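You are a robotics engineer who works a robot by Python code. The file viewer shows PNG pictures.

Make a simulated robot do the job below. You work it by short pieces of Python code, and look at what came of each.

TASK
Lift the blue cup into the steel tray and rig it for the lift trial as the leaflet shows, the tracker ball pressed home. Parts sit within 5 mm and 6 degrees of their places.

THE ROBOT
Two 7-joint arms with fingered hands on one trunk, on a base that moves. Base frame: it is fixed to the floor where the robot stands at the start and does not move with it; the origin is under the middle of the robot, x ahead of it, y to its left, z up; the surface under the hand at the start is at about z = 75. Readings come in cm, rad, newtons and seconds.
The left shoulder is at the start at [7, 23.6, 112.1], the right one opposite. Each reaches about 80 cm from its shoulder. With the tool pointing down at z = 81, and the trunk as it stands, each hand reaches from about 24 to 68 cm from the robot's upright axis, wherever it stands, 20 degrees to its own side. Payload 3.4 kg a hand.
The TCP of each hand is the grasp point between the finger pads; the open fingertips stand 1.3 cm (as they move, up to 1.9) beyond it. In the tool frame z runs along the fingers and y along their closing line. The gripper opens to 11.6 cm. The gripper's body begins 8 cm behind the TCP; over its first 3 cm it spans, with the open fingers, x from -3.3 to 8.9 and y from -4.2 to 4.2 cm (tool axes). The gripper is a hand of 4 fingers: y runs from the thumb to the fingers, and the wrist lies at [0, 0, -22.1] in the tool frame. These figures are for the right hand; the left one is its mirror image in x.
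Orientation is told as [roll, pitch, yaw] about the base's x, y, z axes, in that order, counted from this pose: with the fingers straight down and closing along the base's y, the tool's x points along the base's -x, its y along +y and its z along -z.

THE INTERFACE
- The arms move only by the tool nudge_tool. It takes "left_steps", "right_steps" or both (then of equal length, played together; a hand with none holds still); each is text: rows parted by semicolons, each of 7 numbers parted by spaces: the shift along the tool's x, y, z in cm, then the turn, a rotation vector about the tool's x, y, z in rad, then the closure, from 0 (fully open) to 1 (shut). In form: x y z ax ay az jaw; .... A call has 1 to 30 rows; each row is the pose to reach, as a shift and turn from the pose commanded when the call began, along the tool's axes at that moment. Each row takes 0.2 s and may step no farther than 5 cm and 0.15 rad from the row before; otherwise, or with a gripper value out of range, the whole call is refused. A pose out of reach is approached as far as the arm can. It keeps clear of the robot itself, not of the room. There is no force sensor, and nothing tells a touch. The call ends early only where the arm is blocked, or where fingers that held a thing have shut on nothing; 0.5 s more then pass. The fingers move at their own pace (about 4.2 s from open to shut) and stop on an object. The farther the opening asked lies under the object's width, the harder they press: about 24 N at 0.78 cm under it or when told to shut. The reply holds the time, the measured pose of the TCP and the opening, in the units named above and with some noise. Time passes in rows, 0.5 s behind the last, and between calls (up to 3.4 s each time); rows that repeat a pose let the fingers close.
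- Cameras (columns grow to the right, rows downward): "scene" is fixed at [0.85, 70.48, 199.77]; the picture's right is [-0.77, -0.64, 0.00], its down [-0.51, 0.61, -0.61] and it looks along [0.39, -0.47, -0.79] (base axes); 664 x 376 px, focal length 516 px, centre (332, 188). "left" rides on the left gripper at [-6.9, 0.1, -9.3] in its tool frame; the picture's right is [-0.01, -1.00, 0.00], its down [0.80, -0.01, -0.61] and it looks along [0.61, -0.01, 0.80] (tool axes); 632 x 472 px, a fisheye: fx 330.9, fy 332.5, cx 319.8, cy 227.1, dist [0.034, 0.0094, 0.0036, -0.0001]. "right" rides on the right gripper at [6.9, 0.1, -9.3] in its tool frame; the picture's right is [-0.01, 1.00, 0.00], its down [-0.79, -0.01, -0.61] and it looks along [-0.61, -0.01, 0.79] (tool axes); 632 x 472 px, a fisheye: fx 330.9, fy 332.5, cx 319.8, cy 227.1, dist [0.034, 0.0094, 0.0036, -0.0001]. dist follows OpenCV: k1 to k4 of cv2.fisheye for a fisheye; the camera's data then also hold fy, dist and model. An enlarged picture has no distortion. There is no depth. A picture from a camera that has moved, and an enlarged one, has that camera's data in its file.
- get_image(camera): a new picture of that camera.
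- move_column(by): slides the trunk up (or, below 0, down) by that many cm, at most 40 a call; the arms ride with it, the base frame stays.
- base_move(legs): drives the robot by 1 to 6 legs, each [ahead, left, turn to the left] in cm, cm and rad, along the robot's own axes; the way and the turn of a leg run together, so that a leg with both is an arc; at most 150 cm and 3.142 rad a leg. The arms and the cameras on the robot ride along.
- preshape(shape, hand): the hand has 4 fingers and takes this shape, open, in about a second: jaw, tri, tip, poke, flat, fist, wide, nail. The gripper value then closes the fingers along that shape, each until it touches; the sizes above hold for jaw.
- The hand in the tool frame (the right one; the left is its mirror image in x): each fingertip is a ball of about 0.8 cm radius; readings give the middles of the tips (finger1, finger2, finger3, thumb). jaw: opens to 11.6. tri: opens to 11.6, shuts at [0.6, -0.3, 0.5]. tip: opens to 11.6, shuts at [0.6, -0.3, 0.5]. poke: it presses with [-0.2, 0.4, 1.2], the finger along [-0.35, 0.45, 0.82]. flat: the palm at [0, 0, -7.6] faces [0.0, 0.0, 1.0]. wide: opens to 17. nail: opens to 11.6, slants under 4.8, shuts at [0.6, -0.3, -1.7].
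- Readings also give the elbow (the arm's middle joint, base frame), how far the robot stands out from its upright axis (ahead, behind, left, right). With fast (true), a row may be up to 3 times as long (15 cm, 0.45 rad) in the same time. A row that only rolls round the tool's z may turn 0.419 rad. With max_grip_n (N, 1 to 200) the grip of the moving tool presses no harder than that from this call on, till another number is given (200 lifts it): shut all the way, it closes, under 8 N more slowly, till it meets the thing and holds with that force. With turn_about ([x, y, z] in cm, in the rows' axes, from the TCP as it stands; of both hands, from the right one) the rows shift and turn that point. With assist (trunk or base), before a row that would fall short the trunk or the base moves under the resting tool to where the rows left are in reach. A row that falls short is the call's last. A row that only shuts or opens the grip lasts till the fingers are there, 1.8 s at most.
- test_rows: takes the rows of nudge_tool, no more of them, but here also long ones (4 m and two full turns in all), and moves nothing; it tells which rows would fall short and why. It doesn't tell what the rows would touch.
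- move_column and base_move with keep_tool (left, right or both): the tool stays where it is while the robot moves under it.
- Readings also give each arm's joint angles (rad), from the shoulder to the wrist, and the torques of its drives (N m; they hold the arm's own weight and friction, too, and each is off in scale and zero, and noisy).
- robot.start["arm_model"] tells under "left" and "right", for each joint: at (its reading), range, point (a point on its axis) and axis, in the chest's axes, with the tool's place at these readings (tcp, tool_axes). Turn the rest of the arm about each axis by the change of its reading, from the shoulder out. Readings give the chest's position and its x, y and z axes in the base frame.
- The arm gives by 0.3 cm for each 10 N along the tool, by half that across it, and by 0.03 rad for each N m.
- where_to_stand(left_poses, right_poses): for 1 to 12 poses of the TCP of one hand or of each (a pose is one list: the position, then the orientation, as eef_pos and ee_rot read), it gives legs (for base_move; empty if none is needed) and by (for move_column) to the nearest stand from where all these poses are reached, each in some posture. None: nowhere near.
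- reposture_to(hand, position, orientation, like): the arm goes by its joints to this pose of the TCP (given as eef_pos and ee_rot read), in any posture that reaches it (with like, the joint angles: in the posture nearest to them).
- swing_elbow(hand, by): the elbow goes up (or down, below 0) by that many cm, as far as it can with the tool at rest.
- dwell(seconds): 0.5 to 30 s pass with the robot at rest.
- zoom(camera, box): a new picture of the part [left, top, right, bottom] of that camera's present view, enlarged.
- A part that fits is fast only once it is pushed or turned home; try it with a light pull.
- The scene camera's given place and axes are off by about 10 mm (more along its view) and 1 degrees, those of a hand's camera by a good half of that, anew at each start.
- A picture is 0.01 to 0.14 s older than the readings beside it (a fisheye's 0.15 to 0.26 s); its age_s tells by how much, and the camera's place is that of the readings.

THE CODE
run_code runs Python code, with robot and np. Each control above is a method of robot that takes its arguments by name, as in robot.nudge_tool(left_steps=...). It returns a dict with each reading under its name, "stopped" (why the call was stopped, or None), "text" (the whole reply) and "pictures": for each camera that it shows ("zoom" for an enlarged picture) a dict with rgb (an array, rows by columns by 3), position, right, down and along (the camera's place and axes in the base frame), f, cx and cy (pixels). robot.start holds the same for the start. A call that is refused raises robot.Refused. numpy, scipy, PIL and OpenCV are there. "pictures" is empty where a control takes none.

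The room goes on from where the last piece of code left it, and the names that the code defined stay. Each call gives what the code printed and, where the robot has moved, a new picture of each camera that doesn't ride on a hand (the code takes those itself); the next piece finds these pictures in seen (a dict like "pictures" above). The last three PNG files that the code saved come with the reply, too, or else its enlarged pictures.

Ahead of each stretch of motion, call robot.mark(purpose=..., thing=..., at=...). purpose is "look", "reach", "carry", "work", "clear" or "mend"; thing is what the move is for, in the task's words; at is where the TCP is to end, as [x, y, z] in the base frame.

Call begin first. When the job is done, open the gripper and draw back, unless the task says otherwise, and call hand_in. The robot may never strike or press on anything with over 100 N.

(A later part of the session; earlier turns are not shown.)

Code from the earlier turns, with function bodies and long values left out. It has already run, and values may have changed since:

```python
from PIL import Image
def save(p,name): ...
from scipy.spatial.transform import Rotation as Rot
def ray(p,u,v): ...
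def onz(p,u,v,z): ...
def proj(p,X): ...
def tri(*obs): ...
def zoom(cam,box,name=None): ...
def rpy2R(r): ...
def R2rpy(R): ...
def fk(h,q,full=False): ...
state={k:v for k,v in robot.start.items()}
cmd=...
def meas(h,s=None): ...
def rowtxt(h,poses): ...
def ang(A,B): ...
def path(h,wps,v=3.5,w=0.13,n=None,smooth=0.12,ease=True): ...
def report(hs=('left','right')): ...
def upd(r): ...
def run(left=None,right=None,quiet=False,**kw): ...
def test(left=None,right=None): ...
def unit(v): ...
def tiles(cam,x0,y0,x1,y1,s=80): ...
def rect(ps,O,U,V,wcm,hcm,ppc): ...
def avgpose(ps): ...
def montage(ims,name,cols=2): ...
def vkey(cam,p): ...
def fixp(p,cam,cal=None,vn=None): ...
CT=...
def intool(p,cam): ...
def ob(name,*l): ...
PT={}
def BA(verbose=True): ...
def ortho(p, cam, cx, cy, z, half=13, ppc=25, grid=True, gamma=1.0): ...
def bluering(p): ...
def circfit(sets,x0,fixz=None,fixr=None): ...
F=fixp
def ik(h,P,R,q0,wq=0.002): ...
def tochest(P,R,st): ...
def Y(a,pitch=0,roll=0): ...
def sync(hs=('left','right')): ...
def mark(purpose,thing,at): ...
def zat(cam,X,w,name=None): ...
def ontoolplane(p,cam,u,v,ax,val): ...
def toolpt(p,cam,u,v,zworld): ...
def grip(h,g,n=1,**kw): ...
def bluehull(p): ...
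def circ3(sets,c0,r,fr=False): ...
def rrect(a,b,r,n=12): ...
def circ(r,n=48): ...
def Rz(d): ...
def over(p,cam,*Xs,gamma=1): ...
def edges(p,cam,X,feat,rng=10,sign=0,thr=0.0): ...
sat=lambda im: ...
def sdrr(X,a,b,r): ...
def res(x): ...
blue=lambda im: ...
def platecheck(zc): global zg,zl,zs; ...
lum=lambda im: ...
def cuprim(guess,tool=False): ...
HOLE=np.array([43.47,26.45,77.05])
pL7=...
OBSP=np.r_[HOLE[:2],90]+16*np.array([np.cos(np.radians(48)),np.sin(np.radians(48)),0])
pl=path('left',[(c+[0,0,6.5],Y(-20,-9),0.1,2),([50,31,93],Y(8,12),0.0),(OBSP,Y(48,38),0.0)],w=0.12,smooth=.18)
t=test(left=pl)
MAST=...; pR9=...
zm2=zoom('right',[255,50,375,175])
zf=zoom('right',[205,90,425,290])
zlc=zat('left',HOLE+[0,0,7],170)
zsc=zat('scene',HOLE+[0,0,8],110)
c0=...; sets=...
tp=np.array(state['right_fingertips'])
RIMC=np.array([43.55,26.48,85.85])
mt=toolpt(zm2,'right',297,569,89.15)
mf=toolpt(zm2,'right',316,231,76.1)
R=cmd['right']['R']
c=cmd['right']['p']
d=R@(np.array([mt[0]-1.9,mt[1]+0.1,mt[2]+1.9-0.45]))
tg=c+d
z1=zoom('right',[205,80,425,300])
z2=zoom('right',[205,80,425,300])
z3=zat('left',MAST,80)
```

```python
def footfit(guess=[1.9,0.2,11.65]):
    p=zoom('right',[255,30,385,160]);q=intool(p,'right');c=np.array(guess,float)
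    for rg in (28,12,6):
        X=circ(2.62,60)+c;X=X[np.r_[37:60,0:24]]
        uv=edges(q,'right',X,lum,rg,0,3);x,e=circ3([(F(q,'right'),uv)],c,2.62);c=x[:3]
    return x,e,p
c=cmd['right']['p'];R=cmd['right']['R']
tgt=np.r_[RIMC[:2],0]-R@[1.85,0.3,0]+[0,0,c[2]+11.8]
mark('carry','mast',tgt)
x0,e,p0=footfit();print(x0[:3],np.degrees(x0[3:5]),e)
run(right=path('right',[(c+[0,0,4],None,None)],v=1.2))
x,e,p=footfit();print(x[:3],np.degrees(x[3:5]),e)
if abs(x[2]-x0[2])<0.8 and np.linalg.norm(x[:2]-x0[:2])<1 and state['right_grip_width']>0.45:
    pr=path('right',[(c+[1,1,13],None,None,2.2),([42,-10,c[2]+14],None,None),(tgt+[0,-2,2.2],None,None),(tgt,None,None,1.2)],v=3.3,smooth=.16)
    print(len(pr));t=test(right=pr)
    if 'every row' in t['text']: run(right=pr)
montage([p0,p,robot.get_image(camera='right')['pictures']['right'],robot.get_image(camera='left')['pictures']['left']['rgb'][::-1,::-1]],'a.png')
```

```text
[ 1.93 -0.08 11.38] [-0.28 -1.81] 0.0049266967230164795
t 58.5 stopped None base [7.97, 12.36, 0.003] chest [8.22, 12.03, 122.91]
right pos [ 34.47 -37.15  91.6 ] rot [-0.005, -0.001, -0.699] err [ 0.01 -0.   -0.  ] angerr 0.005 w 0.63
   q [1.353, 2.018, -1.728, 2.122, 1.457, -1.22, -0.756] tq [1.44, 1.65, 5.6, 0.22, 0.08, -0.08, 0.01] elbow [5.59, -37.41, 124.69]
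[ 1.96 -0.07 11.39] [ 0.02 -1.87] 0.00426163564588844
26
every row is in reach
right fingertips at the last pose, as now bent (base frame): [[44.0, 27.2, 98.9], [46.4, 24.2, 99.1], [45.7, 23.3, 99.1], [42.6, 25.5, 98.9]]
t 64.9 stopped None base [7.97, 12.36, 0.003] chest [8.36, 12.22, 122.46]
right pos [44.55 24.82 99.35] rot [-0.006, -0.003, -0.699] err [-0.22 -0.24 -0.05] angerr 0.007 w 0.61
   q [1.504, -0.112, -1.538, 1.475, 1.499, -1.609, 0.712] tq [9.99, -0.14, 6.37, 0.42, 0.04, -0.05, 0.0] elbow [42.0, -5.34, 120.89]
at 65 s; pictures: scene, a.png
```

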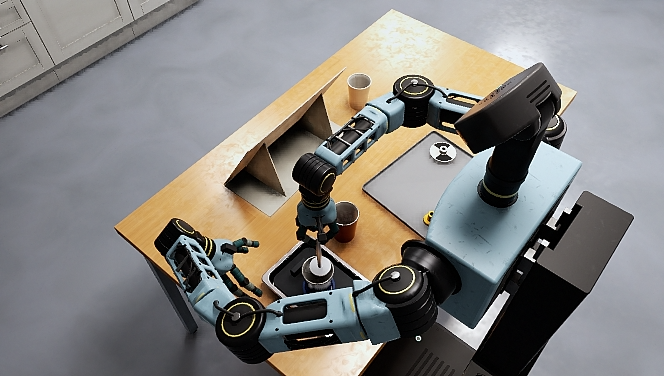

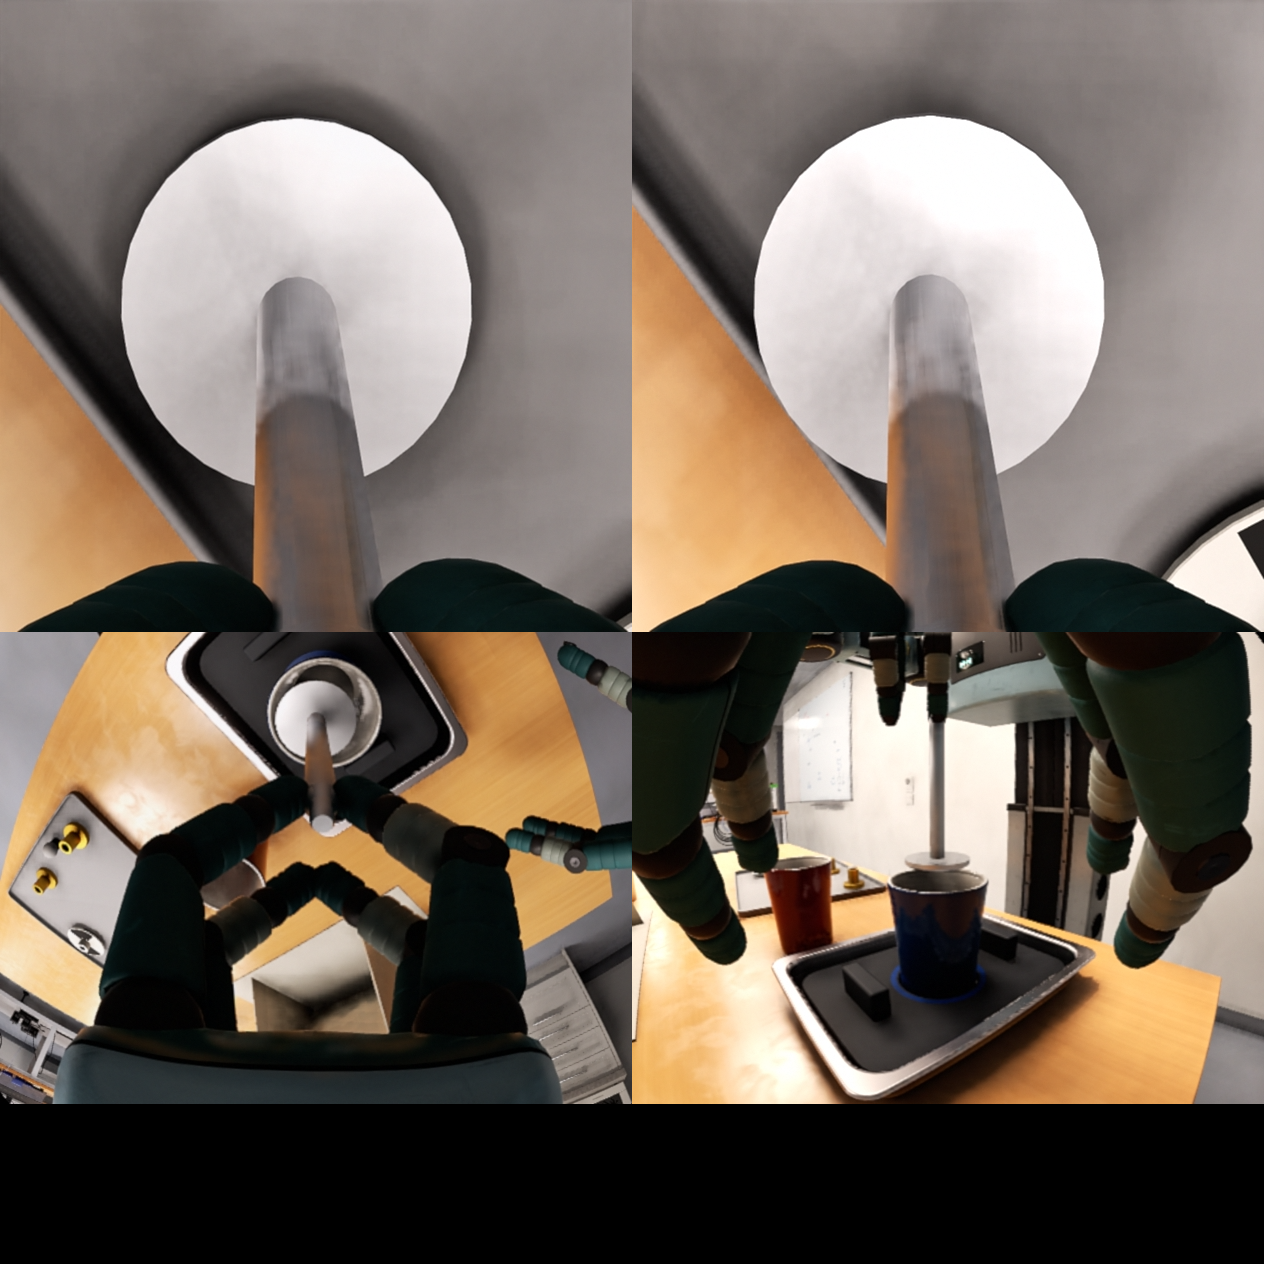

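```python
def camTCP(p,cam):
    """TCP pose implied by a picture's camera data"""
    Rc=np.c_[p['right'],p['down'],p['along']];R=Rc@np.linalg.inv(CT[cam][1]);u_,_,v_=np.linalg.svd(R);R=u_@v_
    return np.array(p['position'])-R@CT[cam][0],R
def best(h,p):
    P1,R1=meas(h);P2,R2=camTCP(p,h);return (P1+P2)/2,Rot.from_matrix([R1,R2]).mean().as_matrix()
def rimR(w=170,zc=None):
    p=zat('right',RIMC,w);c=RIMC.copy()
    for rg in (16,8,5):
        uv=edges(p,'right',circ(3.98,72)+c,lambda im:im[...,2],rg,-1,8);x,e=circ3([(F(p,'right'),uv)],c,3.98);c=x[:3]
    P,R=camTCP(p,'right');return x,e,p,R.T@(x[:3]-P)
xr,e,p,rt=rimR();print('rim',xr[:3],np.degrees(xr[3:5]),e,'tool',rt)
q=intool(p,'right');cc=np.array([1.96,-0.07,11.39])
for rg in (7,4):
    uv=edges(q,'right',(circ(2.62,60)+cc)[np.r_[37:60,0:24]],lum,rg,0,3);xf,e=circ3([(F(q,'right'),uv)],cc,2.62);cc=xf[:3]
print('foot tool',xf[:3],np.degrees(xf[3:5]),e)
P,R=camTCP(p,'right');fw=P+R@xf[:3];ax=-R@unit([xf[3],xf[4],1]);print('foot world',fw,'axis',np.degrees(ax[:2]))
zl=zat('left',RIMC+[0,0,6],230)
montage([over(p,'right',circ(3.98)+xr[:3],circ(2.62)+fw),over(zl,'left',circ(3.98)+RIMC,circ(2.62)+fw,RIMC+np.arange(16)[:,None]*[0,0,1])[::-1,::-1]],'a.png')
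```

```text
rim [43.44 26.36 86.07] [-0.33  0.19] 0.0037127764454382116 tool [ 1.93  0.55 13.17]
foot tool [ 1.96 -0.03 11.36] [-0.31 -1.83] 0.01154952831847344
foot world [43.04 25.94 87.89] axis [0.85 1.9 ]
at 65 s; pictures: a.png
```

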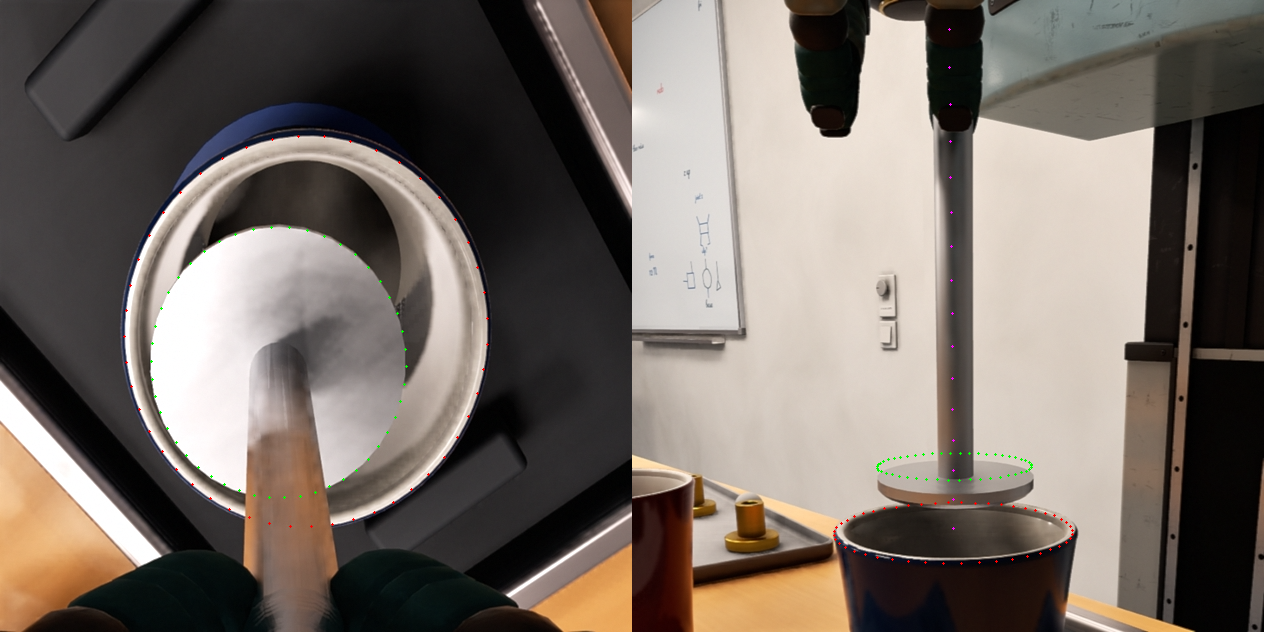

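```python
q=F(pL7,'left');uv=np.array([[326+54.5*np.cos(t),151+52*np.sin(t)] for t in np.linspace(0,6.2,30)])
for zf_ in (78.7,79.0,79.3,79.6): print(zf_-78.45,circfit([('left',pL7,uv)],[43.5,26.4,zf_,2.85],fixz=zf_)[0])
Pm,Rm=best('right',p);eR=Pm-cmd['right']['p']
dR=Rot.from_rotvec(np.cross(ax,[0,0,1])).as_matrix();ft=np.array([1.9,-0.03,11.65])
CR=Pm+Rm@np.array([1.89,0.55,13.35]);print('rim by right hand',CR,'eR',eR)
Rn=dR@cmd['right']['R']
tg=np.r_[CR[:2],0]-(dR@Rm@ft)*[1,1,0]+[0,0,89.0]-eR
mark('carry','mast',tg)
run(right=path('right',[(tg+[0,0,8.5],Rn,None,0.9),(tg,None,None,1.3)],smooth=.2))
xr,e,p,rt=rimR(290);print('rim',xr[:3],np.degrees(xr[3:5]),e,'tool',rt)
zl=zat('left',RIMC+[0,0,2],170);z2=zoom('right',[255,20,385,150])
montage([p,z2,over(zl,'left',circ(3.98)+RIMC,RIMC+np.arange(6)[:,None]*[0,0,1])[::-1,::-1]],'a.png',3)
```

```text
0.25 [43.35 26.44 78.7   2.94]
0.5499999999999972 [43.42 26.43 79.    2.89]
0.8499999999999943 [43.49 26.41 79.3   2.84]
1.1499999999999915 [43.56 26.39 79.6   2.79]
rim by right hand [43.45 26.35 85.94] eR [-0.23 -0.27 -0.1 ]
t 67.4 stopped None base [7.97, 12.36, 0.003] chest [8.36, 12.24, 122.46]
right pos [44.67 24.96 89.06] rot [0.029, 0.008, -0.7] err [-0.31 -0.14 -0.04] angerr 0.007 w 0.61
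   q [1.326, -0.106, -1.688, 1.428, 1.325, -1.421, 0.691] tq [9.39, -1.15, 6.03, 1.35, -0.04, 0.15, 0.06] elbow [40.9, -5.67, 115.82]
rim [43.49 26.44 85.93] [-0.41  0.43] 0.004976987471413472 tool [1.94 0.26 3.08]
at 67 s; pictures: scene, a.png
```

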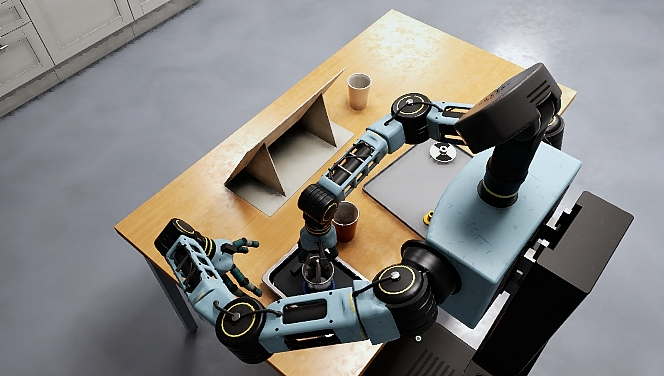

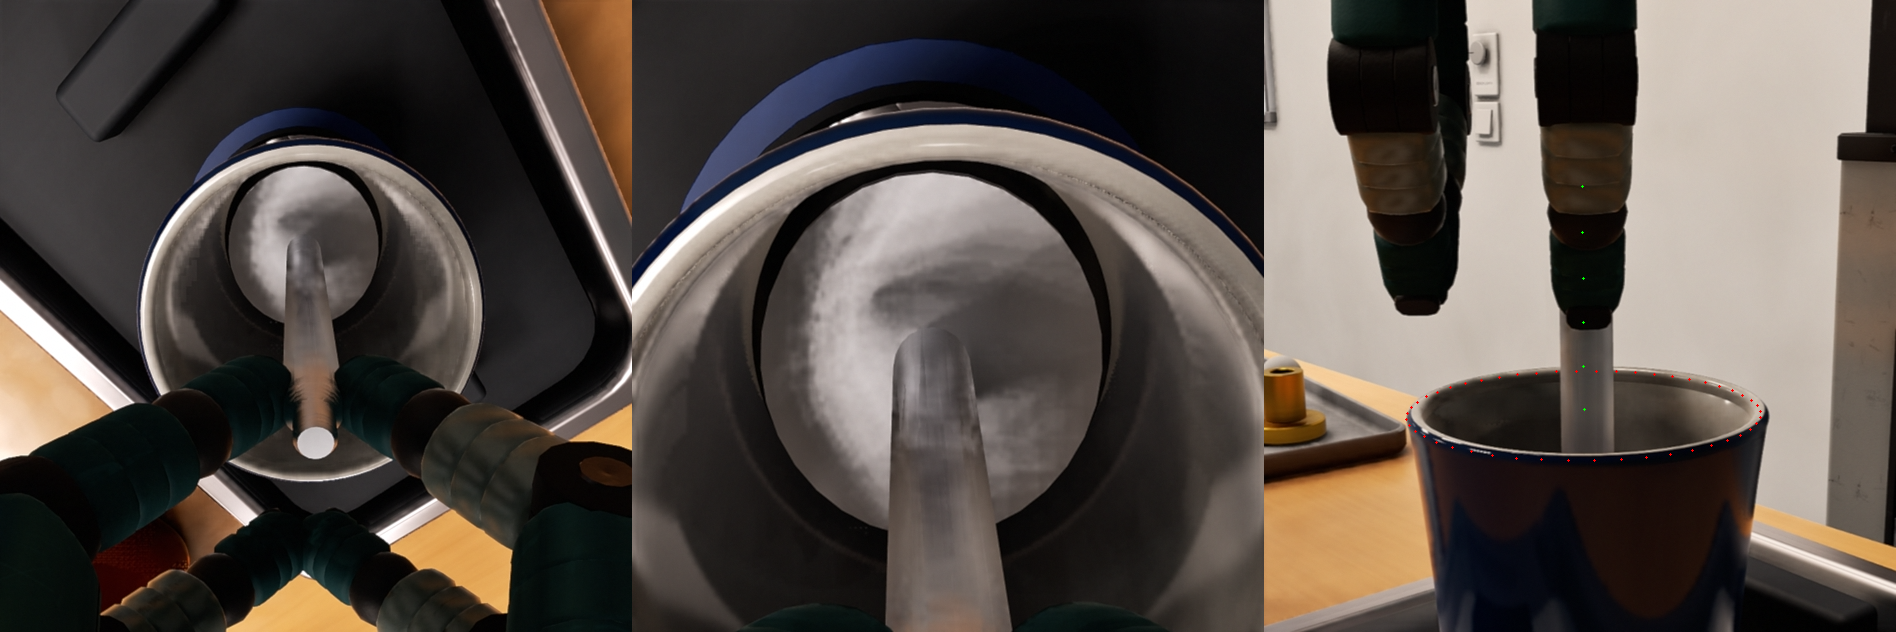

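```python
c=cmd['right']['p'];tg=c+[0.04,-0.02,-0.85]
mark('carry','mast',tg)
run(right=path('right',[(tg,None,None)],v=0.3))
xr,e,p,rt=rimR(300);print('rim',xr[:3],np.degrees(xr[3:5]),e,'tool',rt)
zl=zat('left',RIMC+[0,0,2],170);z3=zoom('right',[255,20,385,150])
montage([p,z3,over(zl,'left',circ(3.98)+RIMC,RIMC+np.arange(6)[:,None]*[0,0,1])[::-1,::-1]],'a.png',3)
```

```text
t 68.3 stopped None base [7.97, 12.36, 0.003] chest [8.35, 12.23, 122.46]
right pos [44.66 24.99 88.23] rot [0.032, 0.009, -0.698] err [-0.36 -0.09 -0.02] angerr 0.003 w 0.61
   q [1.312, -0.11, -1.698, 1.414, 1.314, -1.407, 0.686] tq [9.57, -1.96, 5.55, 0.57, -0.06, 0.02, -0.05] elbow [41.17, -5.92, 115.3]
rim [43.43 26.41 85.94] [-0.28  0.39] 0.004492099464682085 tool [2.   0.21 2.31]
at 68 s; pictures: scene, a.png
```

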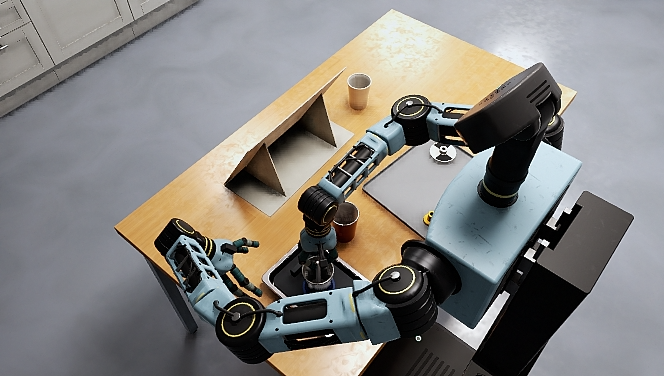

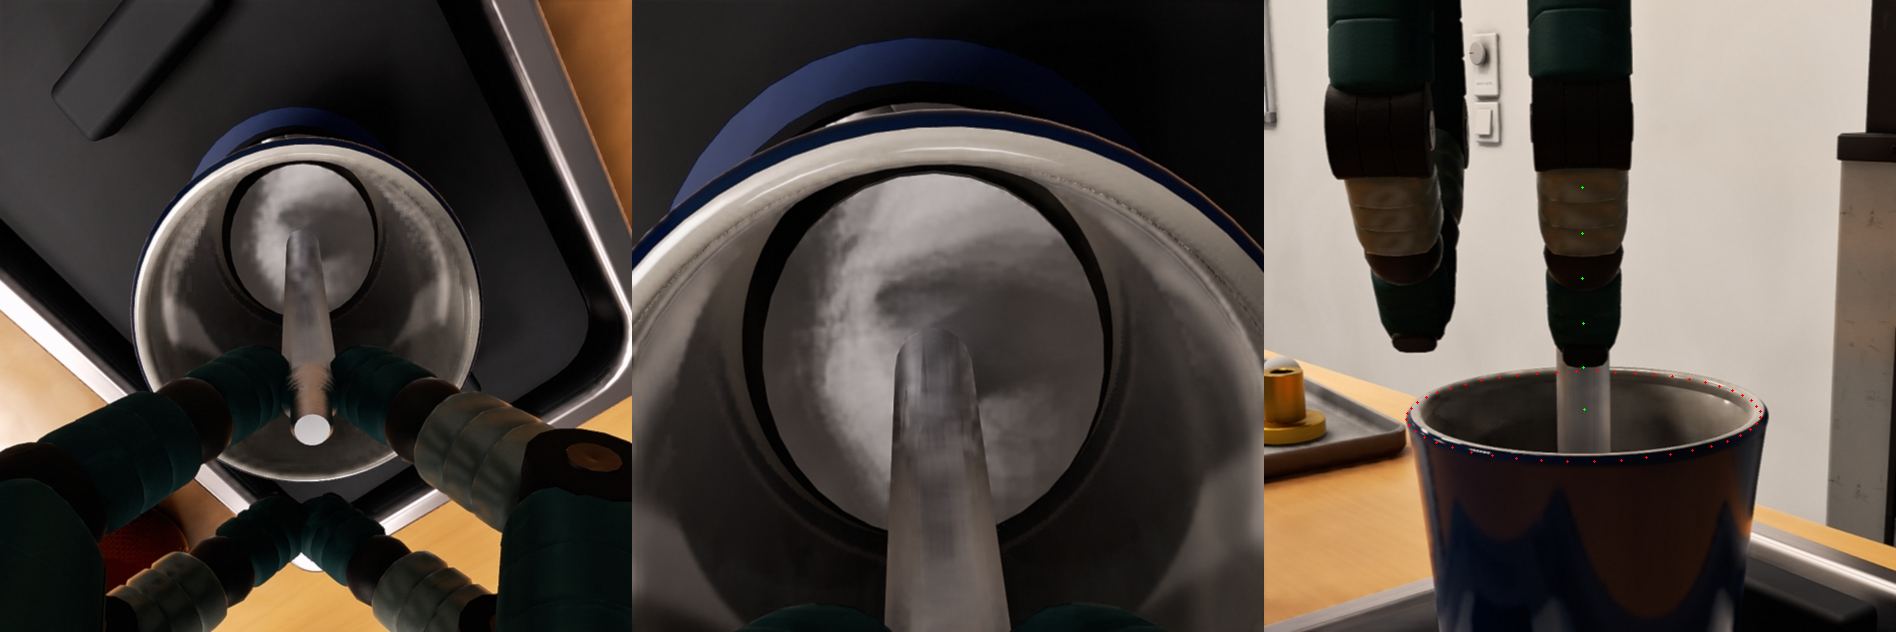

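```python
c=cmd['right']['p'];tg=c+[-0.02,-0.03,-0.3]
mark('carry','mast',tg)
run(right=path('right',[(tg,None,None)],v=0.15))
xr,e,p,rt=rimR(300);print('rim',xr[:3],np.degrees(xr[3:5]),e,'tool',rt)
zl=zat('left',RIMC+[0,0,2],170);z3=zoom('right',[255,20,385,150])
montage([p,z3,over(zl,'left',circ(3.98)+RIMC,RIMC+np.arange(6)[:,None]*[0,0,1])[::-1,::-1]],'a.png',3)
zw=zat('left',[32,-16,77.5],80);Image.fromarray(zw['rgb'][::-1,::-1]).resize((1264,1264),Image.BICUBIC).crop((0,400,1264,900)).save('b.png')
```

```text
t 69.3 stopped None base [7.97, 12.36, 0.003] chest [8.15, 12.35, 122.42]
right pos [44.79 25.07 88.19] rot [0.032, 0.01, -0.698] err [-0.21  0.02  0.24] angerr 0.003 w 0.61
   q [1.332, -0.112, -1.719, 1.41, 1.339, -1.384, 0.686] tq [7.97, 0.02, 3.38, 0.17, -0.07, -0.29, -0.06] elbow [40.81, -5.65, 115.76]
rim [43.42 26.32 86.05] [-0.34  0.38] 0.006431574157206924 tool [1.93 0.24 2.07]
at 69 s; pictures: scene, a.png, b.png
```

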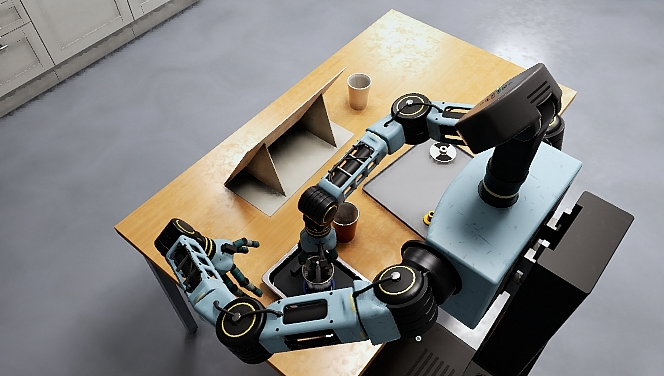

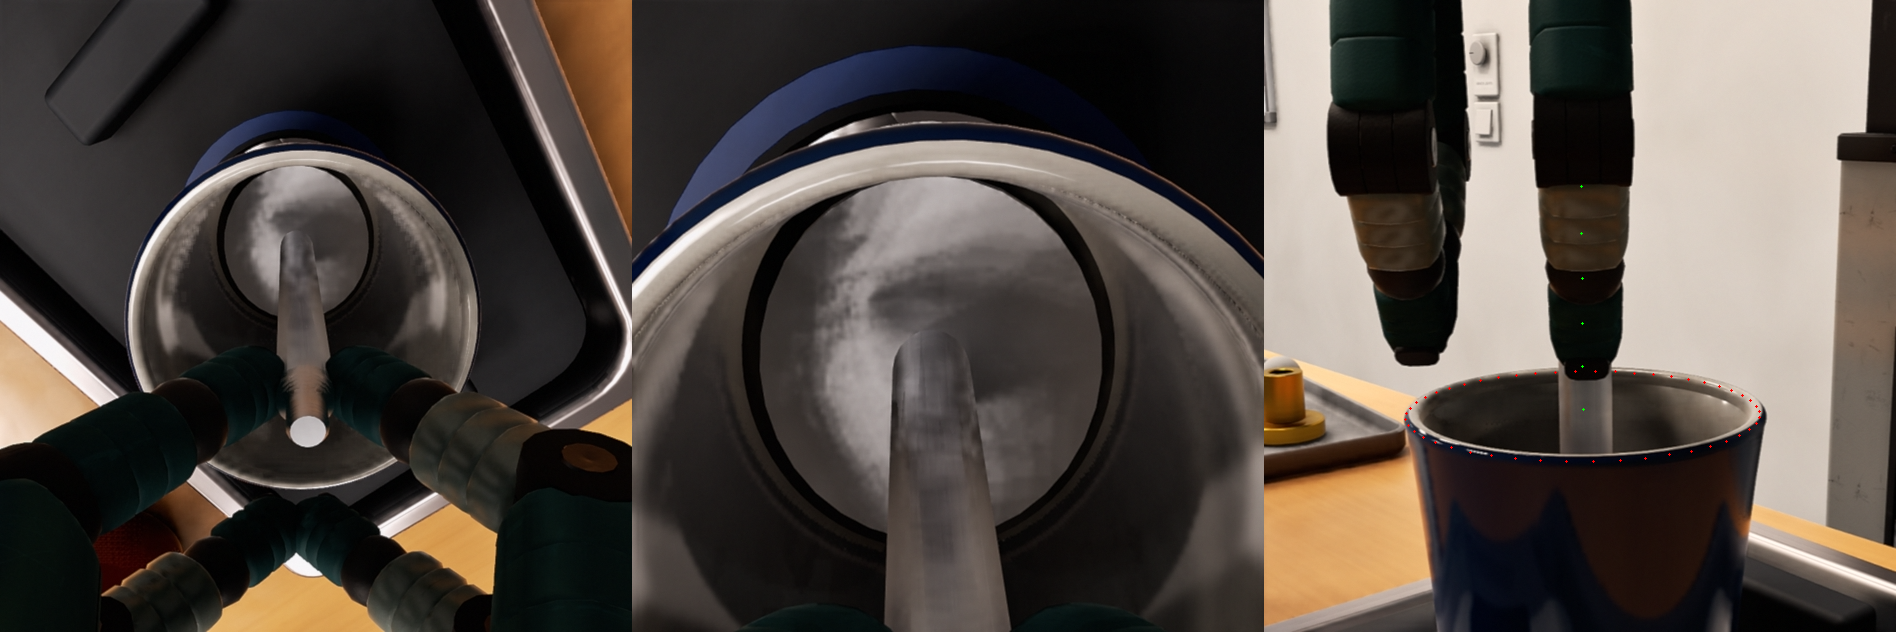

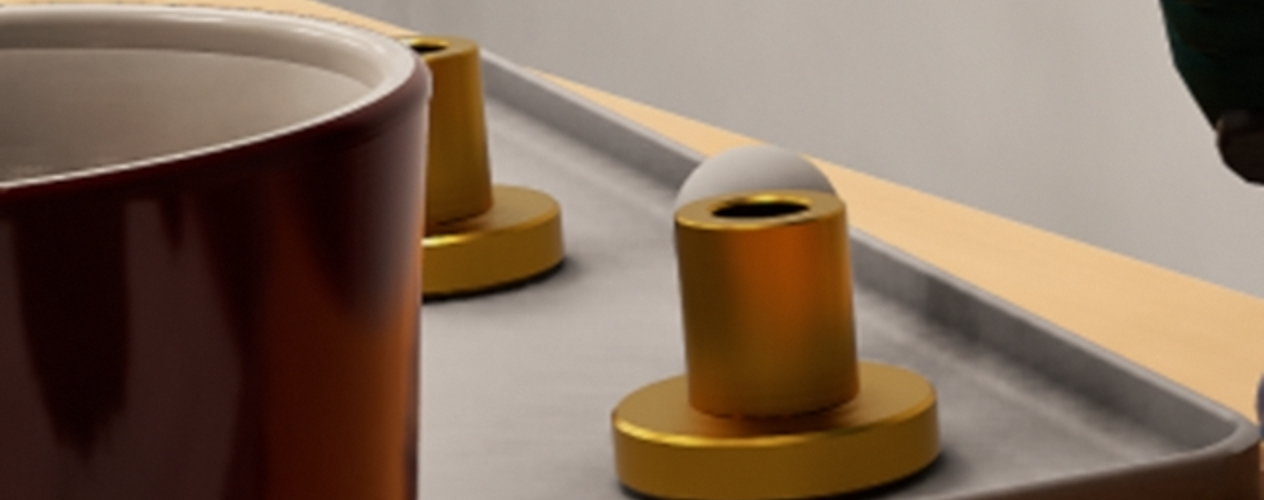

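```python
c=cmd['right']['p']
mark('clear','mast',c+[0,0,6])
grip('right',0.72,1,quiet=True)
run(right=path('right',[(c+[0,0,6.5],None,None)],v=1.6))
print('DIP',ontoolplane(zf,'right',572,328,0,1.9),'PIP',ontoolplane(pR9,'right',499,216,0,3.0),'tip',ontoolplane(zf,'right',485,260,0,1.9))
def fingerpts(ytip,x):
    k=ytip-2.3
    J=np.array([[x,ytip,0.5,0.8],[x,3.1+0.8*k,-1.3,0.88],[x,3.9+0.42*k,-4.3,1.2],[x,3.0,-8.5,1.2]])
    P=np.vstack([np.linspace(J[i],J[i+1],10) for i in range(3)]);return np.vstack([P,P*[1,-1,1,1]])
def clear(th,h,yt=2.25,yo=(0.75,2.25)):
    P=np.vstack([fingerpts(yt,1.9)]+[fingerpts(y,-1.9) for y in yo]);X=(P[:,:3]-[1.9,0,0.5])@Y(0,-th).T+[0,0,h]
    r=np.hypot(X[:,0],X[:,1]);zz=np.minimum(X[:,2],-0.15);rw=3.88+0.08*zz
    return (np.hypot(r-rw,X[:,2]-zz)-0.2-P[:,3]).min()
for th in (0,15,25,30,35,40,45):
    h=3
    while clear(th,h)>0.15 and h>-5: h-=0.05
    print(th,round(h,2))
st=[7.95,12.05,0,122.8];qr=np.array(state['right_joint angles'])
for n,P,yw in (('a',[43,15,95],10),('b',[42,0,92],60),('w1',[33,-10.8,84],100),('w1',[33,-10.8,79],110),('w1',[33,-10.8,79],130),('w2',[31.9,-25,79],100),('mid',[40,0,94],120),('top',[43.5,26.5,95],138),('top',[43.5,26.5,86],138)):
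    qr,e=ik('right',*tochest(P,Y(yw,-30),st),qr);print(n,yw,qr,round(e,2))
zl=zat('left',RIMC+[0,0,2],130);zr=zat('right',RIMC+[0,0,2],220);zs=zat('scene',RIMC,110)
montage([over(zl,'left',circ(3.98)+RIMC,RIMC+np.arange(6)[:,None]*[0,0,1]),zr,zs],'a.png',3)
```

```text
t 72.4 stopped None base [7.96, 12.36, 0.003] chest [8.26, 12.36, 122.48]
right pos [44.81 24.9  94.16] rot [0.032, 0.009, -0.698] err [-0.19 -0.15 -0.29] angerr 0.003 w 3.27
   q [1.419, -0.089, -1.613, 1.489, 1.403, -1.499, 0.712] tq [10.01, -0.74, 5.86, 0.93, -0.04, -0.01, 0.05] elbow [41.38, -6.4, 118.06]
DIP [ 1.9   3.06 -1.29] PIP [ 3.    4.53 -4.21] tip [1.9  2.28 0.47]
0 0.95
15 0.0
25 -0.65
30 -0.55
35 -0.5
40 -0.4
45 -0.25
a 10 [ 1.62  0.19 -1.91  2.2   0.91 -1.45  0.39] 0.0
b 60 [ 1.78  1.17 -2.3   2.47  0.96 -0.69 -1.13] 0.0
w1 100 [ 1.65  1.57 -2.43  2.27  1.61 -0.75 -2.85] 0.0
w1 110 [ 0.7   1.4  -1.54  2.09  1.57 -0.79 -3.  ] 0.17
w1 130 [ 1.61  1.14 -2.5   2.11  1.57 -0.72 -3.  ] 1.44
w2 100 [ 1.09  1.69 -1.95  2.05  1.57 -0.75 -3.  ] 2.49
mid 120 [ 1.4   1.1  -1.72  2.17  1.82 -1.12 -2.73] 0.0
top 138 [ 1.4   0.03 -1.64  1.35  1.91 -1.23 -2.76] 0.0
top 138 [ 1.24 -0.03 -1.73  1.18  1.84 -1.13 -2.89] 0.0
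at 72 s; pictures: scene, a.png
```

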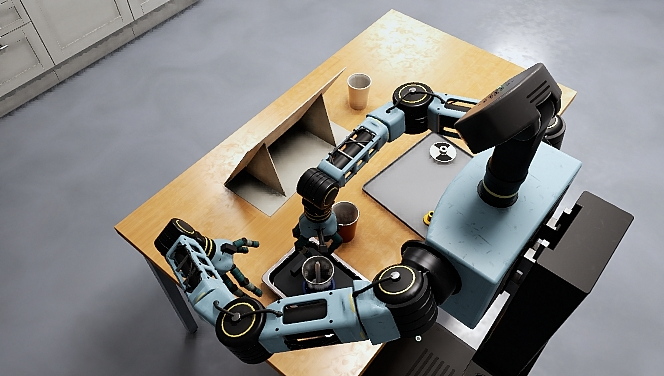

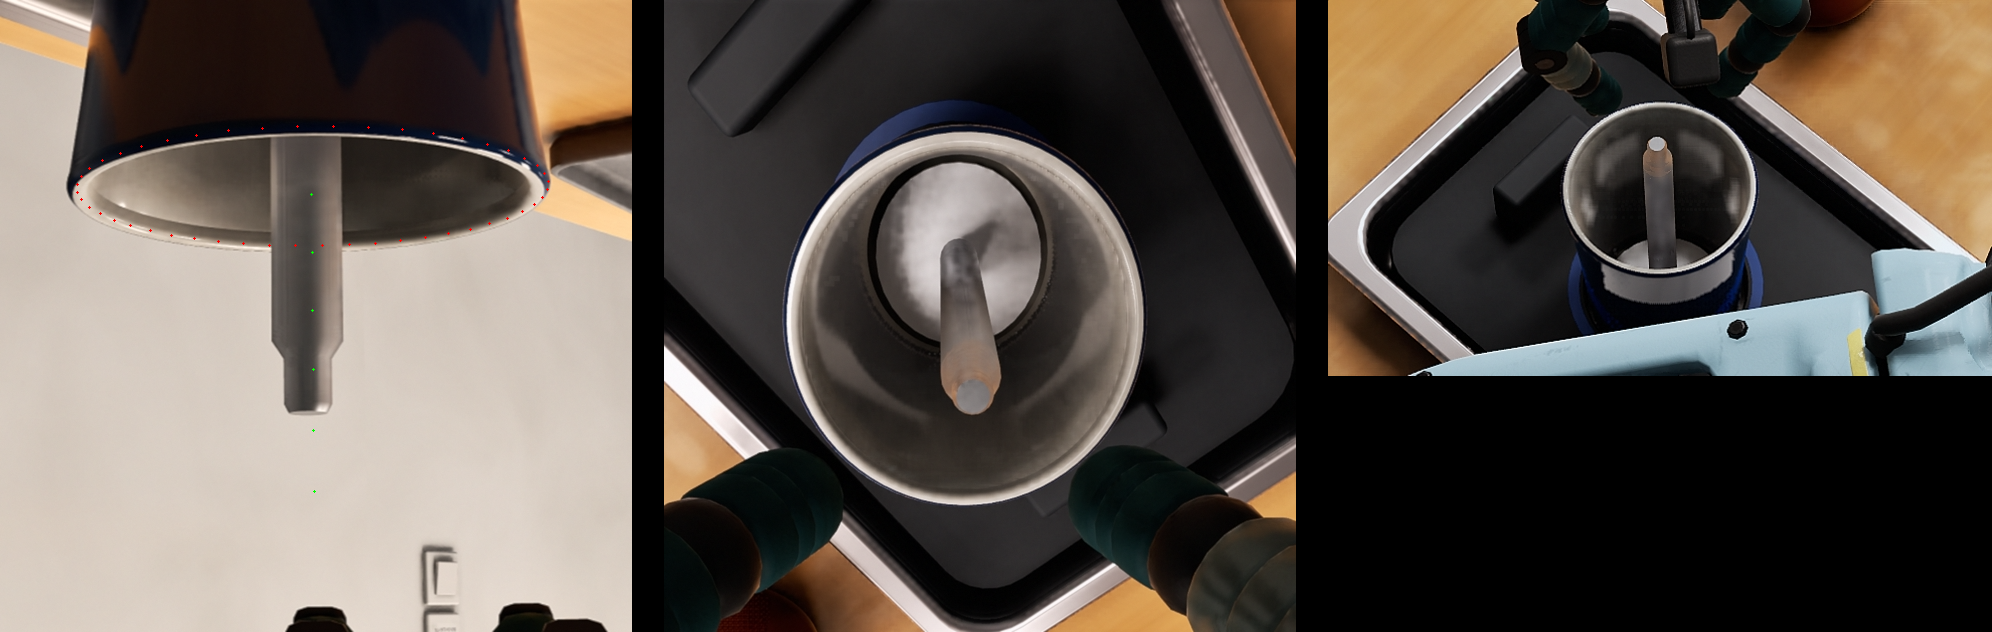

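```python
print(tri((F(zl,'left'),308.5,412.5),(F(zr,'right'),308.5,397),(F(zs,'scene'),329,144)),tri((F(zl,'left'),308.5,412.5),(F(zs,'scene'),329,144)))
zlm=zl;zrm=zr;zsm=zs
Rw=Y(-40,25);pinB=np.array([-1.9,0.05,0.45]);pinA=np.array([1.9,0.05,0.45])
qr=np.array(state['right_joint angles'])
for n,P in (('b',[41,0,93]),('w1',[33,-10.8,84]),('w1',[33,-10.8,78.3]),('w2',[31.9,-25,78.3]),('top',[43.5,26.5,95]),('top',[43.5,26.5,85.5])):
    qr,e=ik('right',*tochest(P-Rw@pinB,Rw,st),qr);print(n,qr,round(e,2))
W1=PT['w1'].copy();tg=W1+[0,0,3.2]-Rw@pinB
pr=path('right',[([41,4,93.5],Y(-40,14),None),(tg+[1.5,1.5,4],Rw,0.64),(tg,None,None,1.8)],v=3.8,smooth=.2)
print(len(pr));t=test(right=pr)
if 'every row' in t['text']:
    mark('reach','first brass weight',tg);run(right=pr);print(state['right_fingertips'])
    pR=robot.get_image(camera='right')['pictures']['right'];zw=zat('right',W1-[0,0,1],100);zbl=zat('right',PT['ball'],80)
    montage([pR,over(zw,'right',circ(1.1,24)+W1,circ(2.1)+W1-[0,0,2.6]),zbl],'a.png',3)
```

```text
(array([43.52, 26.4 , 89.58]), [0.11, 0.16, 0.08]) (array([43.51, 26.51, 89.58]), [0.03, 0.03])
b [ 1.26  0.93 -1.51  2.1   1.73 -1.38  0.24] 0.0
w1 [ 1.06  1.36 -1.7   2.25  1.54 -1.16 -0.05] 0.0
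w1 [ 0.97  1.25 -1.75  2.1   1.47 -1.04 -0.09] 0.0
w2 [ 0.96  1.55 -1.76  1.94  1.68 -1.06 -0.62] 0.0
top [ 1.4  -0.03 -1.6   1.37  1.8  -1.31  0.47] 0.0
top [ 1.24 -0.07 -1.71  1.23  1.71 -1.18  0.36] 0.0
14
every row is in reach
right fingertips at the last pose, as now bent (base frame): [[31.7, -7.0, 83.7], [34.4, -9.2, 82.2], [31.3, -12.9, 82.1], [28.6, -10.8, 83.7]]
t 76.3 stopped None base [7.96, 12.36, 0.003] chest [8.19, 11.94, 122.57]
right pos [ 31.68 -10.29  83.25] rot [0.002, 0.434, -0.697] err [-0.11 -0.4  -0.11] angerr 0.003 w 4.09
   q [1.028, 1.351, -1.712, 2.231, 1.508, -1.121, -0.073] tq [4.39, 2.88, 3.49, 2.07, 0.3, 0.02, 0.03] elbow [22.38, -37.52, 117.49]
[[1.86, 2.9, 0.52], [-1.8, 2.91, 0.38], [-1.88, -2.79, 0.48], [1.76, -2.9, 0.47]]
at 76 s; pictures: scene, a.png
```

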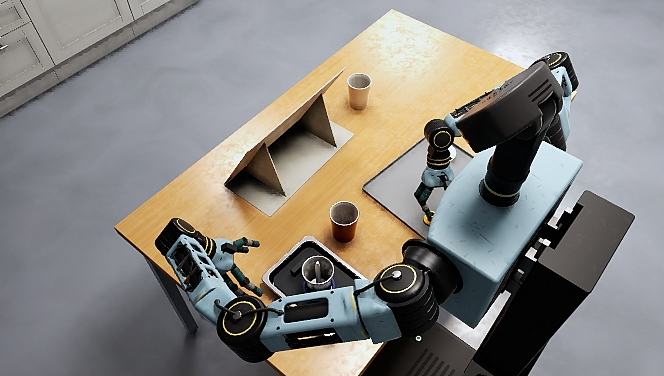

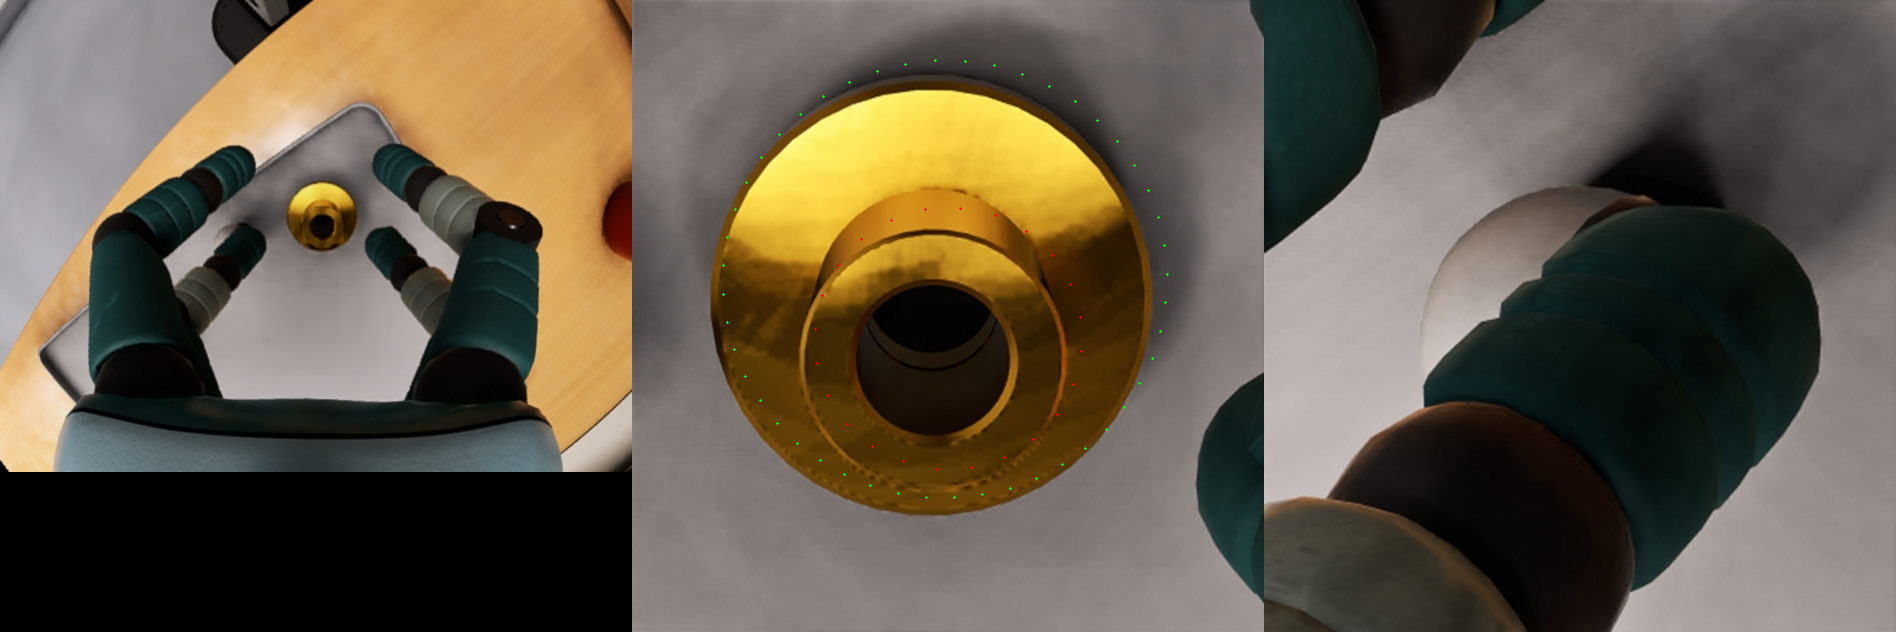

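```python
def hubfit(c,r=1.1,n0=None,w=100,feat=lum,rgs=(20,10,5)):
    """circle of the hub's top in the tool frame, normal fixed"""
    u,v=proj(F(intool(pR,'right'),'right'),c)[0];p=zoom('right',[u-w/2,v-w/2-5,u+w/2,v+w/2-5]);return p
h=toolpt(zw,'right',301,360,78.95);print(h,'r',np.linalg.norm(toolpt(zw,'right',301+133,360,78.95)-h))
R=cmd['right']['R'];c=cmd['right']['p']
d=R@(h-pinB)+[0,0,-0.65];tg=c+d;print(d)
mark('reach','first brass weight',tg)
run(right=path('right',[(c+d*[1,1,0.45],None,0.68),(tg,None,None)],v=1.2,smooth=.3))
up_t=R.T@[0,0,1];p1=hubfit(pinB+0.65*up_t,w=150)
grip('right',1.0,2,max_grip_n=14);print(state['right_fingertips'])
p2=hubfit(pinB+0.65*up_t,w=150);zl=zat('left',W1,80)
X=circ(1.1,24)@R+pinB+0.65*up_t
montage([over(intool(p1,'right'),'right',X),over(intool(p2,'right'),'right',X),zl['rgb'][::-1,::-1]],'a.png',3)
```

```text
[-3.05  0.35  3.33] r 1.0913435347500433
[ 0.06  0.35 -3.74]
t 77.7 stopped None base [7.97, 12.36, 0.003] chest [8.2, 11.94, 122.57]
right pos [31.74 -9.54 79.77] rot [-0.003, 0.436, -0.697] err [-0.11  0.    0.15] angerr 0.004 w 3.75
   q [0.963, 1.264, -1.74, 2.128, 1.459, -1.049, -0.08] tq [4.87, 2.95, 3.45, 2.22, 0.27, 0.06, 0.1] elbow [23.66, -36.66, 115.99]
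t 80.1 stopped None base [7.97, 12.36, 0.003] chest [8.2, 11.93, 122.57]
right pos [31.76 -9.55 79.77] rot [0.0, 0.435, -0.696] err [-0.09 -0.01  0.15] angerr 0.003 w 0.37
   q [0.963, 1.264, -1.74, 2.128, 1.457, -1.049, -0.08] tq [5.7, 3.45, 3.49, 2.64, 0.37, 0.03, 0.03] elbow [23.66, -36.66, 115.99]
[[1.9, 0.73, 0.5], [-1.87, 1.52, 0.4], [-1.97, -1.93, 0.48], [1.78, -0.61, 0.39]]
at 80 s; pictures: scene, a.png
```

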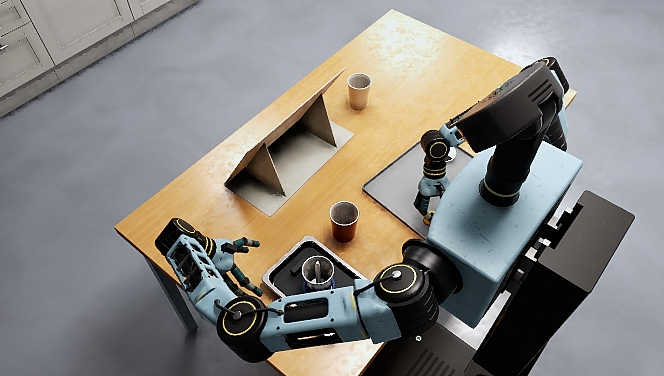

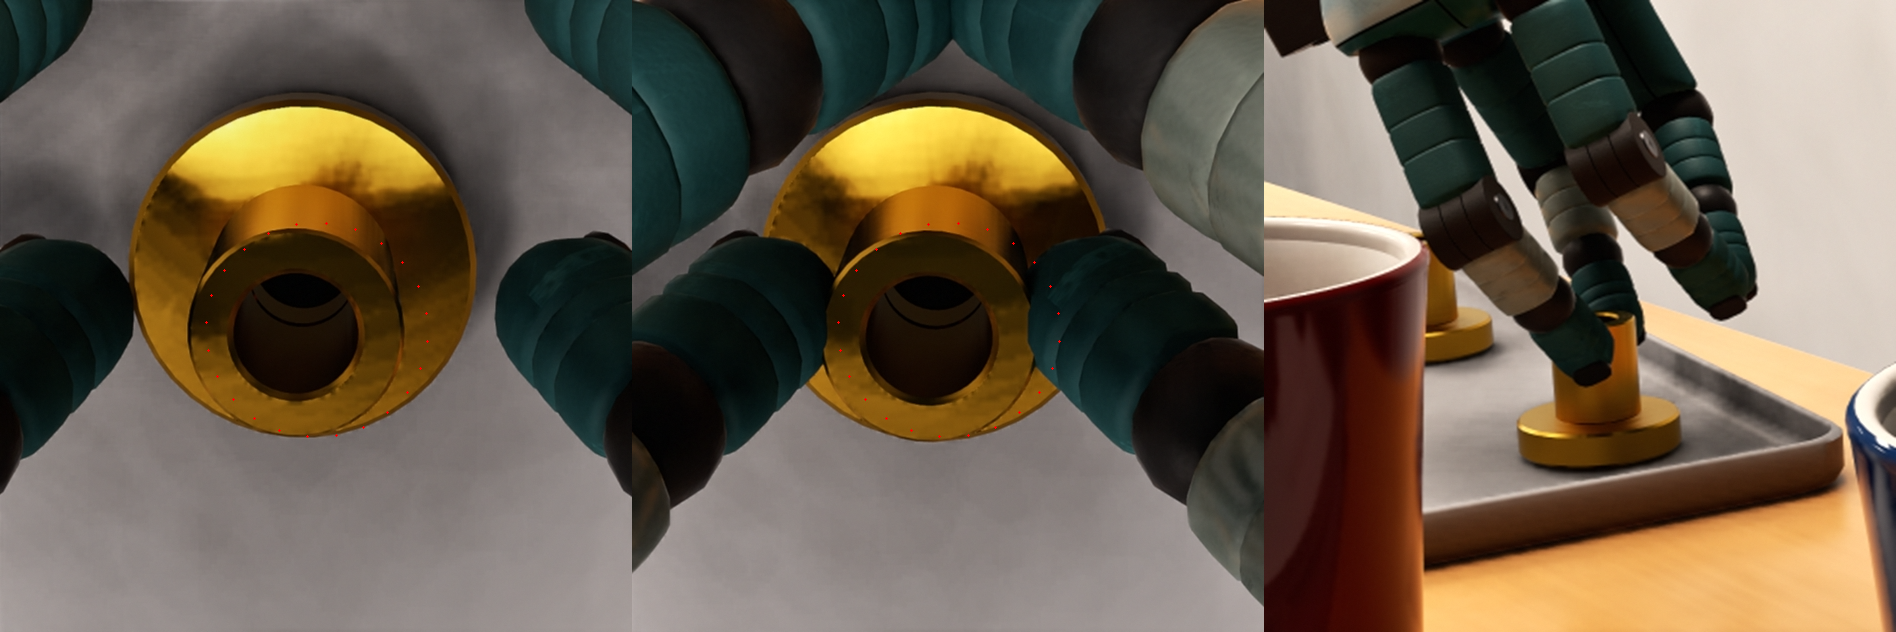

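```python
c=cmd['right']['p'];TIP=np.array([43.48,26.38,89.6])
mark('carry','first brass weight',TIP+[0,0,4.2]-Rw@pinB)
run(right=path('right',[(c+[0,0,1.8],None,None)],v=0.6));print(state['right_fingertips'])
p3=hubfit(pinB+0.65*up_t,w=150);zl=zat('left',W1,80)
montage([over(intool(p2,'right'),'right',X),over(intool(p3,'right'),'right',X),zl['rgb'][::-1,::-1]],'a.png',3)
```

```text
t 81.5 stopped None base [7.97, 12.36, 0.003] chest [8.21, 11.93, 122.57]
right pos [31.73 -9.75 81.44] rot [0.0, 0.435, -0.696] err [-0.12 -0.21  0.02] angerr 0.003 w 0.39
   q [0.984, 1.302, -1.719, 2.178, 1.477, -1.082, -0.073] tq [5.08, 3.58, 3.66, 2.98, 0.39, 0.05, 0.06] elbow [23.17, -36.82, 116.51]
[[1.82, 0.79, 0.41], [-1.87, 1.52, 0.52], [-1.91, -1.79, 0.48], [1.78, -0.61, 0.39]]
at 82 s; pictures: scene, a.png
```

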